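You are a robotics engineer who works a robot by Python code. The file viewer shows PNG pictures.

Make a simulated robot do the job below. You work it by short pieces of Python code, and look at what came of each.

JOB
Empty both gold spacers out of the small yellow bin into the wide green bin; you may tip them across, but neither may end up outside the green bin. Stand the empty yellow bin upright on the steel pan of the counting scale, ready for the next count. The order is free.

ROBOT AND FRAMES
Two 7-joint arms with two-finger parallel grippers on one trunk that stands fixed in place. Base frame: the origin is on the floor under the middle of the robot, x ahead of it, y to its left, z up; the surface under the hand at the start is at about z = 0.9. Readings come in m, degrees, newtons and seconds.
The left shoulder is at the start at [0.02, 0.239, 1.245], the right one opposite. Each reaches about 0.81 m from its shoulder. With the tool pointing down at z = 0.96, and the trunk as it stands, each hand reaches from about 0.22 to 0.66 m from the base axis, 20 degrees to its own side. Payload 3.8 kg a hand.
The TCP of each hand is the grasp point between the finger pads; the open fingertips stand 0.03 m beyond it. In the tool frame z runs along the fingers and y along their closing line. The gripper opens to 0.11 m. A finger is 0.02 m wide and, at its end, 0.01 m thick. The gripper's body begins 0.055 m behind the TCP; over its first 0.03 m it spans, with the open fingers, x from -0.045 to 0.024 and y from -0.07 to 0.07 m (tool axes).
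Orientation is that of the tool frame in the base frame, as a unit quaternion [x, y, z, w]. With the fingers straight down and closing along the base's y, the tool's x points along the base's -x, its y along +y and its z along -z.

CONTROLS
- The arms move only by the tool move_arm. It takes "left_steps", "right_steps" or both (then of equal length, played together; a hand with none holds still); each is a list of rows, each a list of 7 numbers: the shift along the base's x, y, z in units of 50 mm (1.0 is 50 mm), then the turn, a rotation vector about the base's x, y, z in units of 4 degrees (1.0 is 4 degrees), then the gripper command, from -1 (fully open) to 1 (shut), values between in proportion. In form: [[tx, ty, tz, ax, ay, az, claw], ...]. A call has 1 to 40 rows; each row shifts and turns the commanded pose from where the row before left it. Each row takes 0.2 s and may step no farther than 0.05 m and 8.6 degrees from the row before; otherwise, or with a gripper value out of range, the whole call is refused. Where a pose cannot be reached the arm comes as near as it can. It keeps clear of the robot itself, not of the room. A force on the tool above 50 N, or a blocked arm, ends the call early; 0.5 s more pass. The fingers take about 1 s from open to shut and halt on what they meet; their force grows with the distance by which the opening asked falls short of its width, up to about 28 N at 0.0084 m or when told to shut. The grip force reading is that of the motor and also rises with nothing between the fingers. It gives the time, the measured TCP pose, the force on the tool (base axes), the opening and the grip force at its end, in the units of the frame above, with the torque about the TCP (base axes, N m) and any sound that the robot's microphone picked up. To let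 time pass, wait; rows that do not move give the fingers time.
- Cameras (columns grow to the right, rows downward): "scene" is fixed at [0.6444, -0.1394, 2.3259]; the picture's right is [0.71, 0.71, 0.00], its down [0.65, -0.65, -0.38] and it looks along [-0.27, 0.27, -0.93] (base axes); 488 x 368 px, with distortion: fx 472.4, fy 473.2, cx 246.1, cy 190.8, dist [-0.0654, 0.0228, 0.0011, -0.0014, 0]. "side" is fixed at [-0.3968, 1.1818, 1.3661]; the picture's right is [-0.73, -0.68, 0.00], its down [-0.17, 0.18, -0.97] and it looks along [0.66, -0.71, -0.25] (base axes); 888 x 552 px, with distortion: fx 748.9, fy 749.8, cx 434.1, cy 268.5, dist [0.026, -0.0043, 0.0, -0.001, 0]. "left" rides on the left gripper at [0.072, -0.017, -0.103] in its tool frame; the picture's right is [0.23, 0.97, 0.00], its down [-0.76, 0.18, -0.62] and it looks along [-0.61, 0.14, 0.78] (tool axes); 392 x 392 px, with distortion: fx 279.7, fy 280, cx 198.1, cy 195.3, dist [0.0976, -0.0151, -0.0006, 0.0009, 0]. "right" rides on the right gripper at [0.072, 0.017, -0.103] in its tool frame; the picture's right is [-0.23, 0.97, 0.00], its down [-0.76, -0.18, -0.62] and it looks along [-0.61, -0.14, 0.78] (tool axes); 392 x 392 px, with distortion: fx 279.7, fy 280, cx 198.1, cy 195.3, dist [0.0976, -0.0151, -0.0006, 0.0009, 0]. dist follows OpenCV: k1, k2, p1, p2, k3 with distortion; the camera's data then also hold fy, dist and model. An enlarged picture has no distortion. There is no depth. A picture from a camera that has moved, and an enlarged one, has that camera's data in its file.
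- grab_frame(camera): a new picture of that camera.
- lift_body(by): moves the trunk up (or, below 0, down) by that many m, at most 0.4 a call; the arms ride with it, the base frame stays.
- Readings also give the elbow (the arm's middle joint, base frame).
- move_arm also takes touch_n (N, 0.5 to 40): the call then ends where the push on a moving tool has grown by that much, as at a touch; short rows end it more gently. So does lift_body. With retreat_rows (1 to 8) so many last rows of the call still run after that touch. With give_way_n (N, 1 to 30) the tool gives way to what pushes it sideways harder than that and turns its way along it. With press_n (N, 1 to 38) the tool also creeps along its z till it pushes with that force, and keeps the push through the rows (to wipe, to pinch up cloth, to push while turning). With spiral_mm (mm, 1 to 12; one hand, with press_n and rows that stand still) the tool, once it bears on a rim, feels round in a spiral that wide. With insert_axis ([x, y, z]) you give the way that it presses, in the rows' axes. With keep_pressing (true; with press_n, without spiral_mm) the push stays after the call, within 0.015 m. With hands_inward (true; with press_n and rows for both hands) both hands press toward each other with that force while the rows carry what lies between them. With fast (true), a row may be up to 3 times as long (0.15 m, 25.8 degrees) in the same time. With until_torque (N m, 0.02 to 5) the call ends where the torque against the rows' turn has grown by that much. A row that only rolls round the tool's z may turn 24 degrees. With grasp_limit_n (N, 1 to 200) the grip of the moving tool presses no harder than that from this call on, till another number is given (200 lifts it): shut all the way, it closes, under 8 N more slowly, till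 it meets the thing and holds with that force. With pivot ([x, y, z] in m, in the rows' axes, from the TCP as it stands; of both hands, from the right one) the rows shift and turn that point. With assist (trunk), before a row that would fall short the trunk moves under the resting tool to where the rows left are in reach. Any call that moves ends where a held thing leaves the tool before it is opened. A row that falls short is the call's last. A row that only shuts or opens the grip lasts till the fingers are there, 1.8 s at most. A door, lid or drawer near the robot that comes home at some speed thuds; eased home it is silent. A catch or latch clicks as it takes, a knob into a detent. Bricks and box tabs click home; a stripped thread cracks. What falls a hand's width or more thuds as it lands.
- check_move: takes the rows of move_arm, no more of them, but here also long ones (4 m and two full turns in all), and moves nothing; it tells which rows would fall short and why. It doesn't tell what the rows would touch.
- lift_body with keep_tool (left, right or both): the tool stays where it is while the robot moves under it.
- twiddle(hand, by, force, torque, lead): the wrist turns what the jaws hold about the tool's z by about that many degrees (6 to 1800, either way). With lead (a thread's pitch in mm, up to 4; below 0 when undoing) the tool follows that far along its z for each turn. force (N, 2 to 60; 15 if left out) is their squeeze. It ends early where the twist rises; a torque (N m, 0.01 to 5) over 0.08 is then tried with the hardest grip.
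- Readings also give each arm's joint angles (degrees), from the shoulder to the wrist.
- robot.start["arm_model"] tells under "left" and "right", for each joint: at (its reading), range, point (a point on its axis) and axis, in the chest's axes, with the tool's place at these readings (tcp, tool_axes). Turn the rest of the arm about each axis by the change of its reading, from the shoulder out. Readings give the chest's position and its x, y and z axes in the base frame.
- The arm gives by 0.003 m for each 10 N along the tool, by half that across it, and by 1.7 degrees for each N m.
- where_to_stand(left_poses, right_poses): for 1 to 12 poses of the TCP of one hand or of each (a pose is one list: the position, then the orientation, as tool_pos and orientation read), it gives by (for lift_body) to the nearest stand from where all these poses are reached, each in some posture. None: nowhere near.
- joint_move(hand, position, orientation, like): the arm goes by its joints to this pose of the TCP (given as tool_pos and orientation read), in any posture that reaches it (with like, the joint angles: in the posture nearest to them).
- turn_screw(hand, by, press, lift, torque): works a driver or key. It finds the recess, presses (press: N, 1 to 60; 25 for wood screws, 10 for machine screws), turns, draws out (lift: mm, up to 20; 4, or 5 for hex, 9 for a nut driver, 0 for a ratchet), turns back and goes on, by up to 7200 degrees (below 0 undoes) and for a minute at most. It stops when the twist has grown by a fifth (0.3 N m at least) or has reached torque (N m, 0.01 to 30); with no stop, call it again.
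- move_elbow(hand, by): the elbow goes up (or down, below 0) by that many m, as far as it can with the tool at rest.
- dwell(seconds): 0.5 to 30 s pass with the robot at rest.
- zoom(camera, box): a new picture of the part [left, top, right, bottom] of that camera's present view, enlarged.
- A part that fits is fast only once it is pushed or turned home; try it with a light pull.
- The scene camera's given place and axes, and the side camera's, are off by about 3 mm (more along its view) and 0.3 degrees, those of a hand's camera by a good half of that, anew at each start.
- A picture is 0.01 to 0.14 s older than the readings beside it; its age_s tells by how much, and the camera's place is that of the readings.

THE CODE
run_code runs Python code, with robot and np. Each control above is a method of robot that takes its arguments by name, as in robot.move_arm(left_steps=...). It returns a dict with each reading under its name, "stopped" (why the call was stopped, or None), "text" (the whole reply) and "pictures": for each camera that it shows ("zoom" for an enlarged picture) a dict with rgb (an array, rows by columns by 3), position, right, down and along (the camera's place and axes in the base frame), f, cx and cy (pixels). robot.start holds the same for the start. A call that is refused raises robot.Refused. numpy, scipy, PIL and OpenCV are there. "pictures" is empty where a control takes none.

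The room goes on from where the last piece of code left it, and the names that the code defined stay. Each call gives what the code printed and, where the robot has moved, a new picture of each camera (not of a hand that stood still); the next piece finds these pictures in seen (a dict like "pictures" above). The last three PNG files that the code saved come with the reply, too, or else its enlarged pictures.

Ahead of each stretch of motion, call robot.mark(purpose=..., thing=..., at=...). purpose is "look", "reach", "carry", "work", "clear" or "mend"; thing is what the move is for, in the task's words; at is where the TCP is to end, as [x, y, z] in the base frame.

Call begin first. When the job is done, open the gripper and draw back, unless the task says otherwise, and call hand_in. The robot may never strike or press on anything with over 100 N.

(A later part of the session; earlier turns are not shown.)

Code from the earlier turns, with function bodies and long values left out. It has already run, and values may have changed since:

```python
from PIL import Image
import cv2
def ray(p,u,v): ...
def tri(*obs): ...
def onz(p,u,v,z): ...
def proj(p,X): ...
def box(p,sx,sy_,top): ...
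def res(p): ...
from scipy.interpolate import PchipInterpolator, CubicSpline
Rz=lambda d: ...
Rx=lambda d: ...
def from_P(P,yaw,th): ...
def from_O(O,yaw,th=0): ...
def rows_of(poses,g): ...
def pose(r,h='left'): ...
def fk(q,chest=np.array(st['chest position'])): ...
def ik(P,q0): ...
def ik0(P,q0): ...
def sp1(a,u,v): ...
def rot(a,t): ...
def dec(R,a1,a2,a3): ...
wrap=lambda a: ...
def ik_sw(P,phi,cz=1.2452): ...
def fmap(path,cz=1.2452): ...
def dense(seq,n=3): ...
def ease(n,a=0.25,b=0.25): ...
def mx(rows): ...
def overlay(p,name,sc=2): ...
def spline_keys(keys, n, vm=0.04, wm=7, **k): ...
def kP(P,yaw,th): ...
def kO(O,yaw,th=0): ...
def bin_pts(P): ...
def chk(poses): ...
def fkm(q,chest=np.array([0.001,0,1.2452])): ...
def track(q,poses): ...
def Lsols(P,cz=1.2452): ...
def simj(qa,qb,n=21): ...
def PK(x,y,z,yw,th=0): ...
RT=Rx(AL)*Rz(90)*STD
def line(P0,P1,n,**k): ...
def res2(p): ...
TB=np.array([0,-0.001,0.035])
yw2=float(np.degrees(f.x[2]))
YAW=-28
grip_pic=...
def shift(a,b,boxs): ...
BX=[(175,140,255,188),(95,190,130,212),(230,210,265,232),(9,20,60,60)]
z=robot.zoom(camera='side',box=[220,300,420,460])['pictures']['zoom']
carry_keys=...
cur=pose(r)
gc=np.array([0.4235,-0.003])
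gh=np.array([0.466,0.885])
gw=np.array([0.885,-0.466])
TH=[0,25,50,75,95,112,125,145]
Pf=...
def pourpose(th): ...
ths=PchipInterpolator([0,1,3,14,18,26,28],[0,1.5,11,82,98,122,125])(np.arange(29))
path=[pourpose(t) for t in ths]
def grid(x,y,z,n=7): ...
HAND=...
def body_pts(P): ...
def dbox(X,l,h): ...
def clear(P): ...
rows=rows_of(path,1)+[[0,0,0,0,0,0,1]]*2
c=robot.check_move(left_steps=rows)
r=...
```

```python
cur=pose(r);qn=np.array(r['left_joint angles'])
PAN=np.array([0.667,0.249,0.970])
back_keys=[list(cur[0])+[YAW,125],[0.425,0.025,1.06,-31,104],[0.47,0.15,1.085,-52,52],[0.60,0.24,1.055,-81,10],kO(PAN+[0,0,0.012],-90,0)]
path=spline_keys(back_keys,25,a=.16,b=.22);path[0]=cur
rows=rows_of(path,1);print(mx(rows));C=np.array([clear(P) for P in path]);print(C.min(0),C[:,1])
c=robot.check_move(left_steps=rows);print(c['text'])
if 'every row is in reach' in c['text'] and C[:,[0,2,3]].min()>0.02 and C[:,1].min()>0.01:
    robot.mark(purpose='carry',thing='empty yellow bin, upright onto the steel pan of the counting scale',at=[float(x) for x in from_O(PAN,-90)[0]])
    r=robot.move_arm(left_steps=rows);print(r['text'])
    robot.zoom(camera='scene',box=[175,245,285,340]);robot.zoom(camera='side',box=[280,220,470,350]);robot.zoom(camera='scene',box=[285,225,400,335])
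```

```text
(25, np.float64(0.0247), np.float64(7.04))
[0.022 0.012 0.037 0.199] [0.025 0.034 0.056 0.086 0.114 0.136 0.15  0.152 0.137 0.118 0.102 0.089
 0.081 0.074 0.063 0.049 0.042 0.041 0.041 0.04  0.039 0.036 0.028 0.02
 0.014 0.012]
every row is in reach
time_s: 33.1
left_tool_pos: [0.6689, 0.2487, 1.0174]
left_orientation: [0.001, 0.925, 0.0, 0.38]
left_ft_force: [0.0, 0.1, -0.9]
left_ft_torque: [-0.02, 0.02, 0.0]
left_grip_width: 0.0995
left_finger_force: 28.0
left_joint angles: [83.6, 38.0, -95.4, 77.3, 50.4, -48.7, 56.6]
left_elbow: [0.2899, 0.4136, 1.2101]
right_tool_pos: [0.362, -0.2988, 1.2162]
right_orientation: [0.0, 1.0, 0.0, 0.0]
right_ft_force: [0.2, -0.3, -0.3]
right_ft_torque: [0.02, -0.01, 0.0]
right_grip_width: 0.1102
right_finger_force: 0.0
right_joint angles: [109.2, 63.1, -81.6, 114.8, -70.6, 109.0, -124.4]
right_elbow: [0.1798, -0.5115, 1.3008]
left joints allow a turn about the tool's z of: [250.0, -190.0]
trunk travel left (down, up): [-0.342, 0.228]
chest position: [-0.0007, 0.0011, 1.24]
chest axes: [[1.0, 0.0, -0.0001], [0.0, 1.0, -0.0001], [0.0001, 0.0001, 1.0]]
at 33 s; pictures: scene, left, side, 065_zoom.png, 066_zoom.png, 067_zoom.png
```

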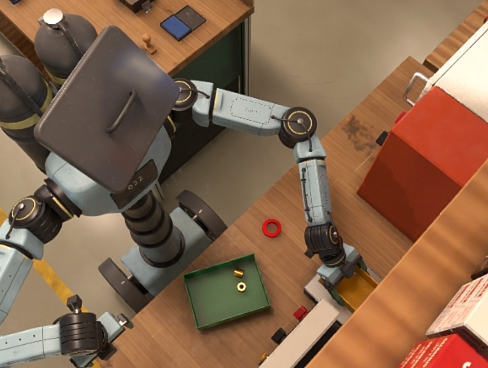

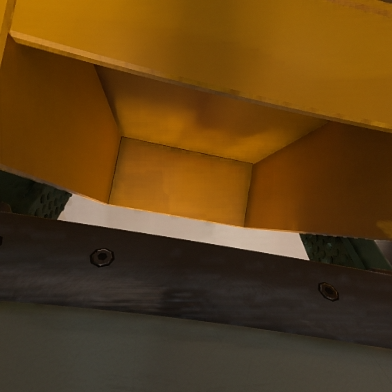

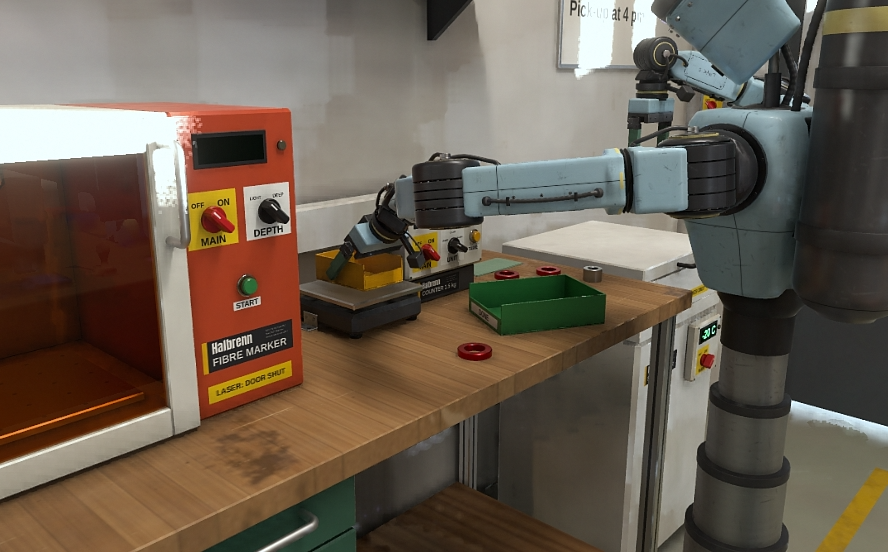

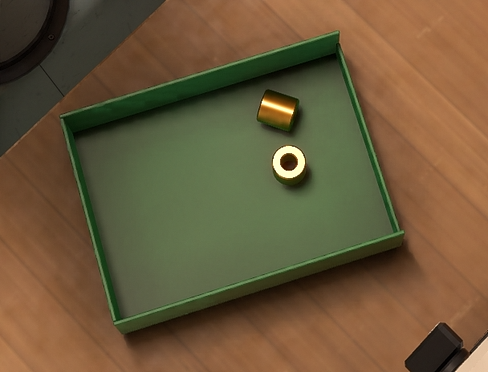

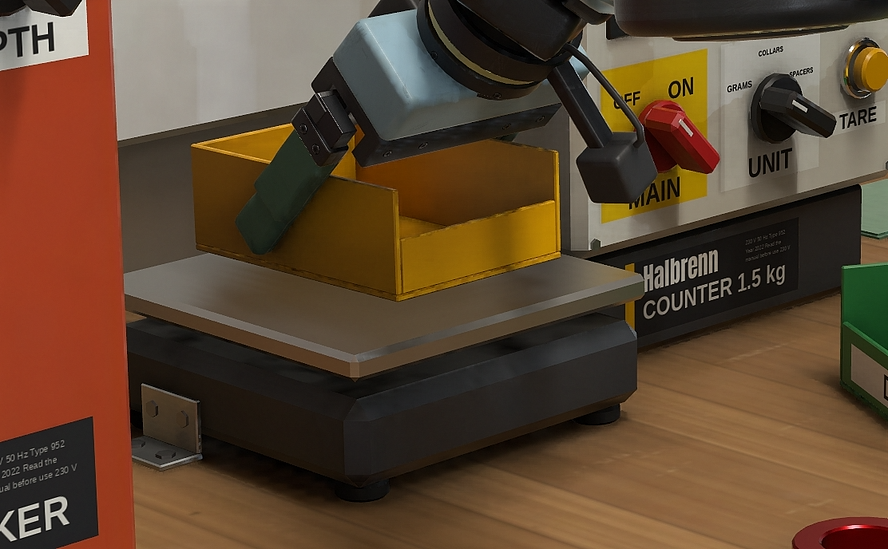

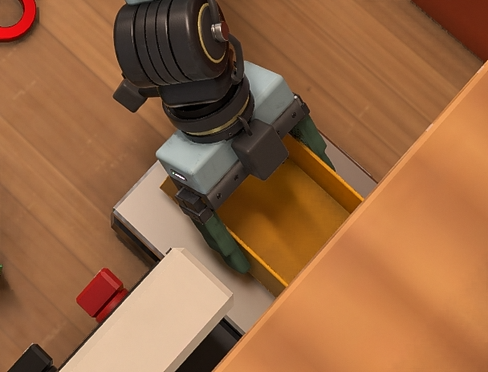

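```python
rows=[[-0.0007/0.05,0,-d/0.05,0,0,0,1] for d in (0.003,0.0035,0.0025)]+[[0,0,-0.0012/0.05,0,0,0,1]]*8
r=robot.move_arm(left_steps=rows,touch_n=2.5);print(r['text'])
robot.zoom(camera='side',box=[280,220,470,350])
```

```text
time_s: 35.1
left_tool_pos: [0.6658, 0.2488, 1.0058]
left_orientation: [0.001, 0.923, 0.0, 0.384]
left_ft_force: [-0.1, 1.1, 0.0]
left_ft_torque: [0.04, -0.08, 0.01]
left_grip_width: 0.0995
left_finger_force: 28.1
left_joint angles: [82.2, 38.1, -95.4, 77.6, 48.0, -48.1, 58.4]
left_elbow: [0.2877, 0.4131, 1.199]
right_tool_pos: [0.3619, -0.2989, 1.2162]
right_orientation: [0.0, 1.0, 0.0, 0.0]
right_ft_force: [0.0, -0.5, -0.6]
right_ft_torque: [0.03, -0.03, -0.01]
right_grip_width: 0.1102
right_finger_force: 0.0
right_joint angles: [109.2, 63.1, -81.6, 114.8, -70.6, 109.0, -124.4]
right_elbow: [0.1798, -0.5115, 1.3008]
left joints allow a turn about the tool's z of: [260.0, -190.0]
trunk travel left (down, up): [-0.336, 0.234]
chest position: [-0.0008, 0.001, 1.24]
chest axes: [[1.0, 0.0, 0.0], [0.0, 1.0, 0.0], [0.0, 0.0, 1.0]]
stopped in row 7 (left hand): the force on the tool changed by as much as was asked; the commanded pose now lies on the row's line, as far along as the tool got
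at 35 s; pictures: scene, left, side, 070_zoom.png
```

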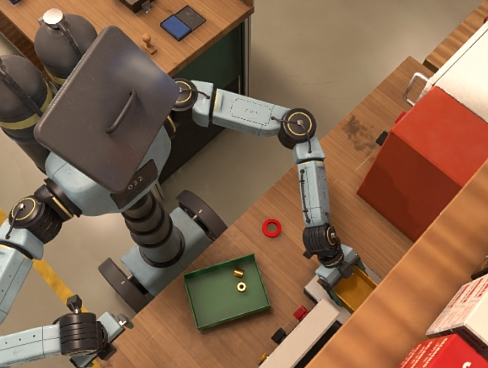

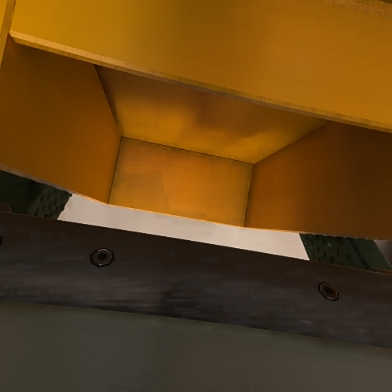

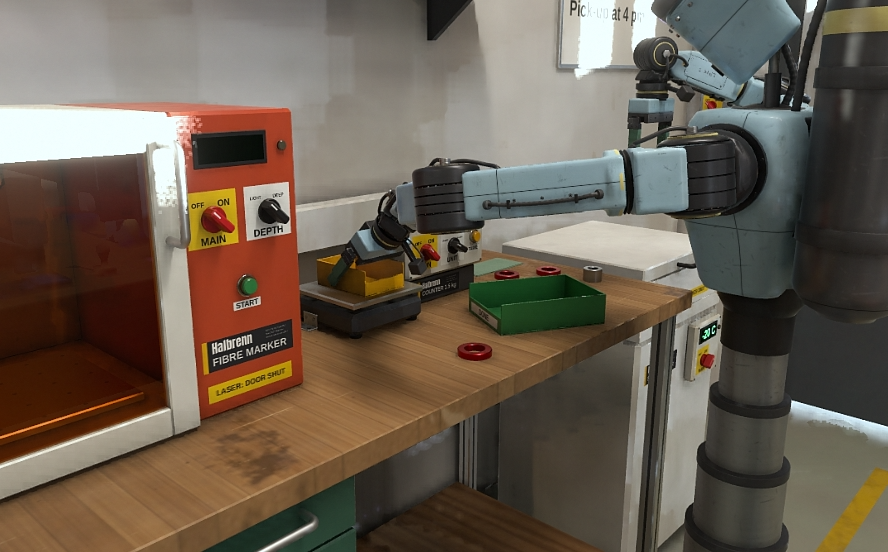

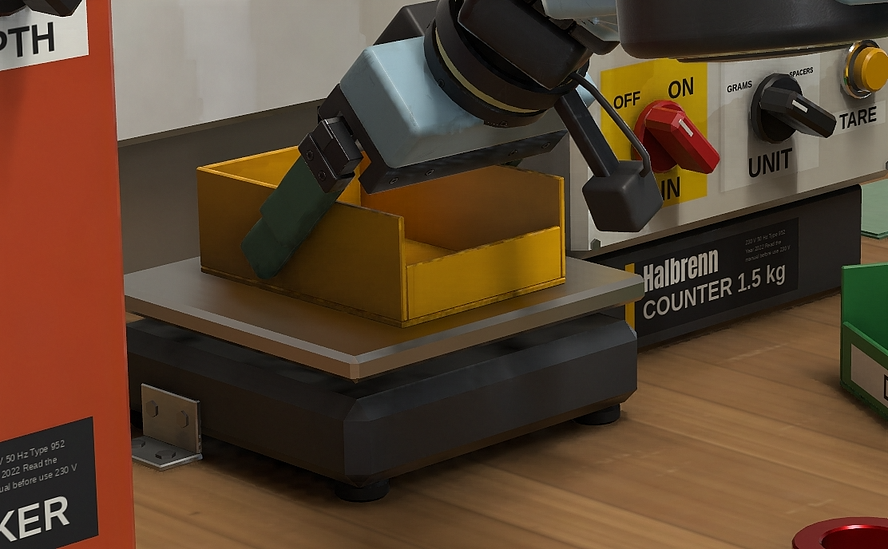

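```python
cur=pose(r);END=(cur[0]+[-0.12,0,0.13],cur[1])
rows=rows_of(line(cur,END,10,a=.45,b=.3),-1);print(mx(rows))
c=robot.check_move(left_steps=rows);print(c['text'])
if 'every row is in reach' in c['text']:
    robot.mark(purpose='clear',thing='empty yellow bin on the scale pan',at=[float(x) for x in END[0]])
    r=robot.move_arm(left_steps=[[0,0,0,0,0,0,-1]]);print(r['left_grip_width'])
    if r['left_grip_width']>0.108:
        r=robot.move_arm(left_steps=rows)
    print(r['text'])
    robot.zoom(camera='scene',box=[170,205,400,368]);robot.zoom(camera='side',box=[280,220,470,350]);robot.zoom(camera='side',box=[100,160,420,430])
```

```text
(10, np.float64(0.0242), np.float64(0.0))
every row is in reach
0.1102
time_s: 38.0
left_tool_pos: [0.5435, 0.2483, 1.1354]
left_orientation: [0.001, 0.923, 0.0, 0.384]
left_ft_force: [0.8, 0.5, 0.3]
left_ft_torque: [0.01, -0.01, -0.01]
left_grip_width: 0.1102
left_finger_force: 0.1
left_joint angles: [94.4, 55.2, -90.0, 113.6, 53.7, -70.1, 64.9]
left_elbow: [0.2291, 0.4869, 1.2567]
right_tool_pos: [0.3619, -0.2989, 1.2162]
right_orientation: [0.0, 1.0, 0.0, 0.0]
right_ft_force: [-0.6, 0.8, -0.4]
right_ft_torque: [-0.01, 0.02, -0.02]
right_grip_width: 0.1102
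right_finger_force: 0.0
right_joint angles: [109.1, 63.2, -81.6, 114.9, -70.7, 108.9, -124.4]
right_elbow: [0.1796, -0.5132, 1.3005]
left joints allow a turn about the tool's z of: [260.0, -190.0]
trunk travel left (down, up): [-0.336, 0.234]
chest position: [0.0005, -0.0009, 1.241]
chest axes: [[1.0, 0.0, 0.0], [0.0, 1.0, 0.0], [0.0, 0.0, 1.0]]
at 38 s; pictures: scene, left, side, 075_zoom.png, 076_zoom.png, 077_zoom.png
```

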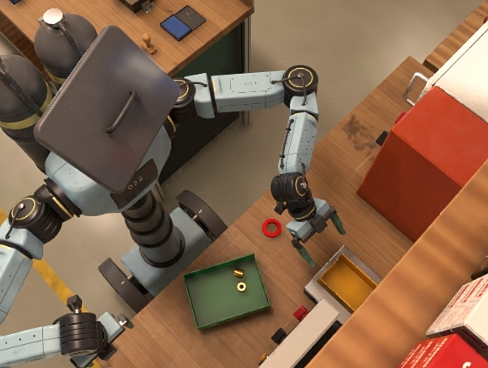

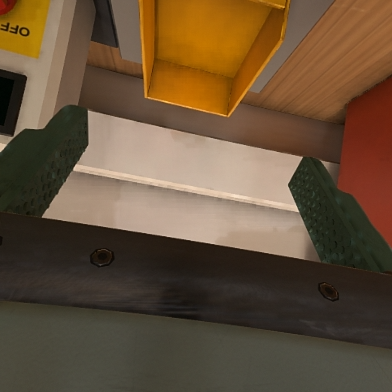

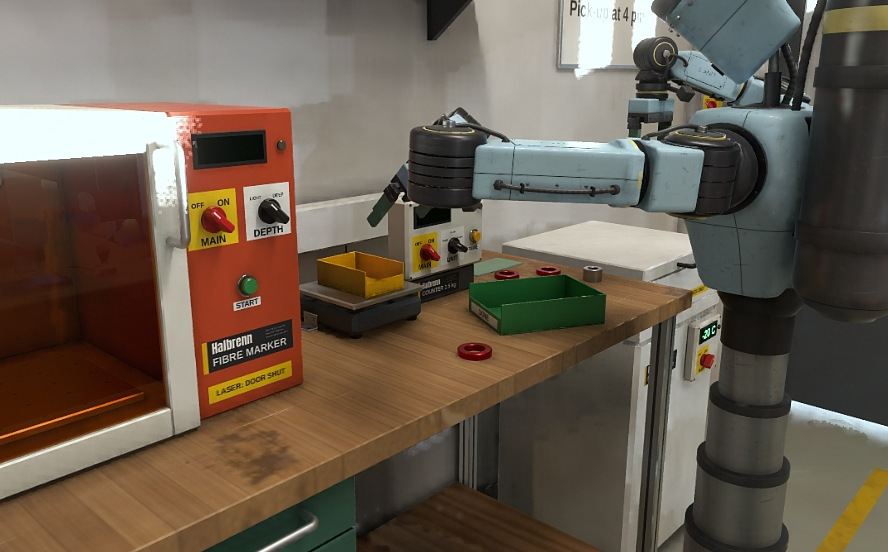

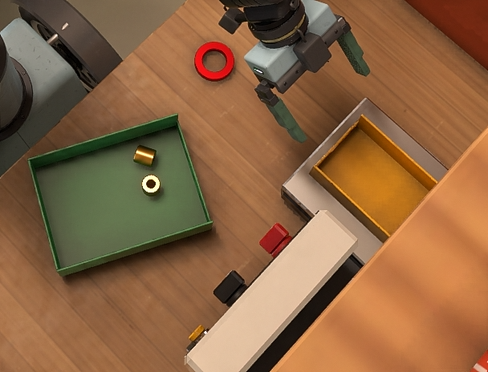

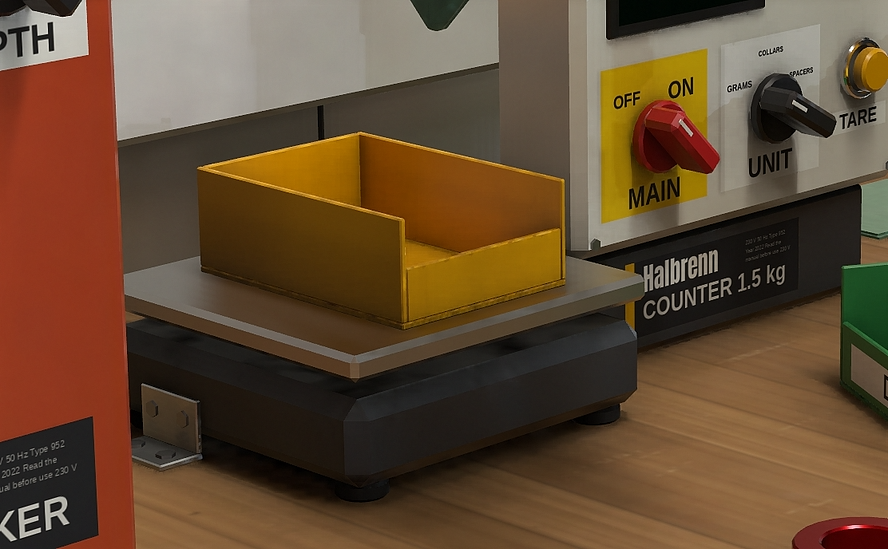

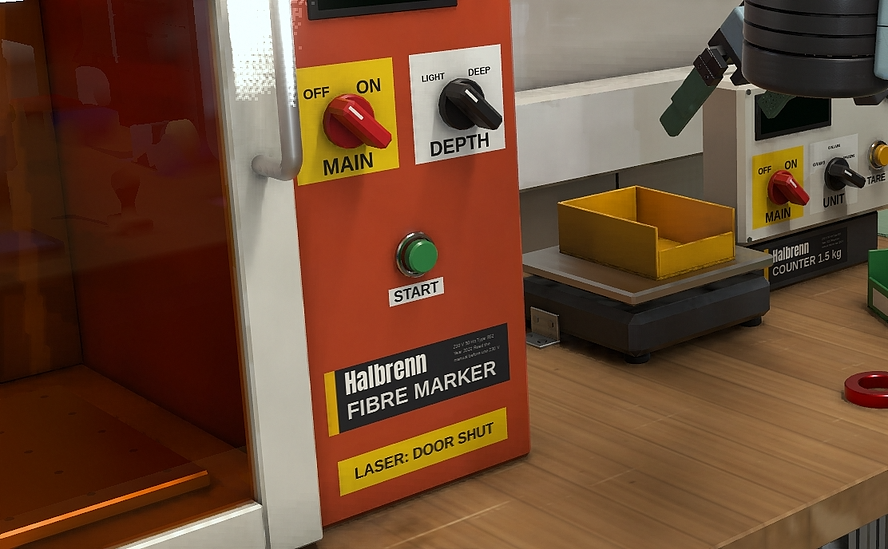

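Request:
hand_in()

```text
Handed in.
```

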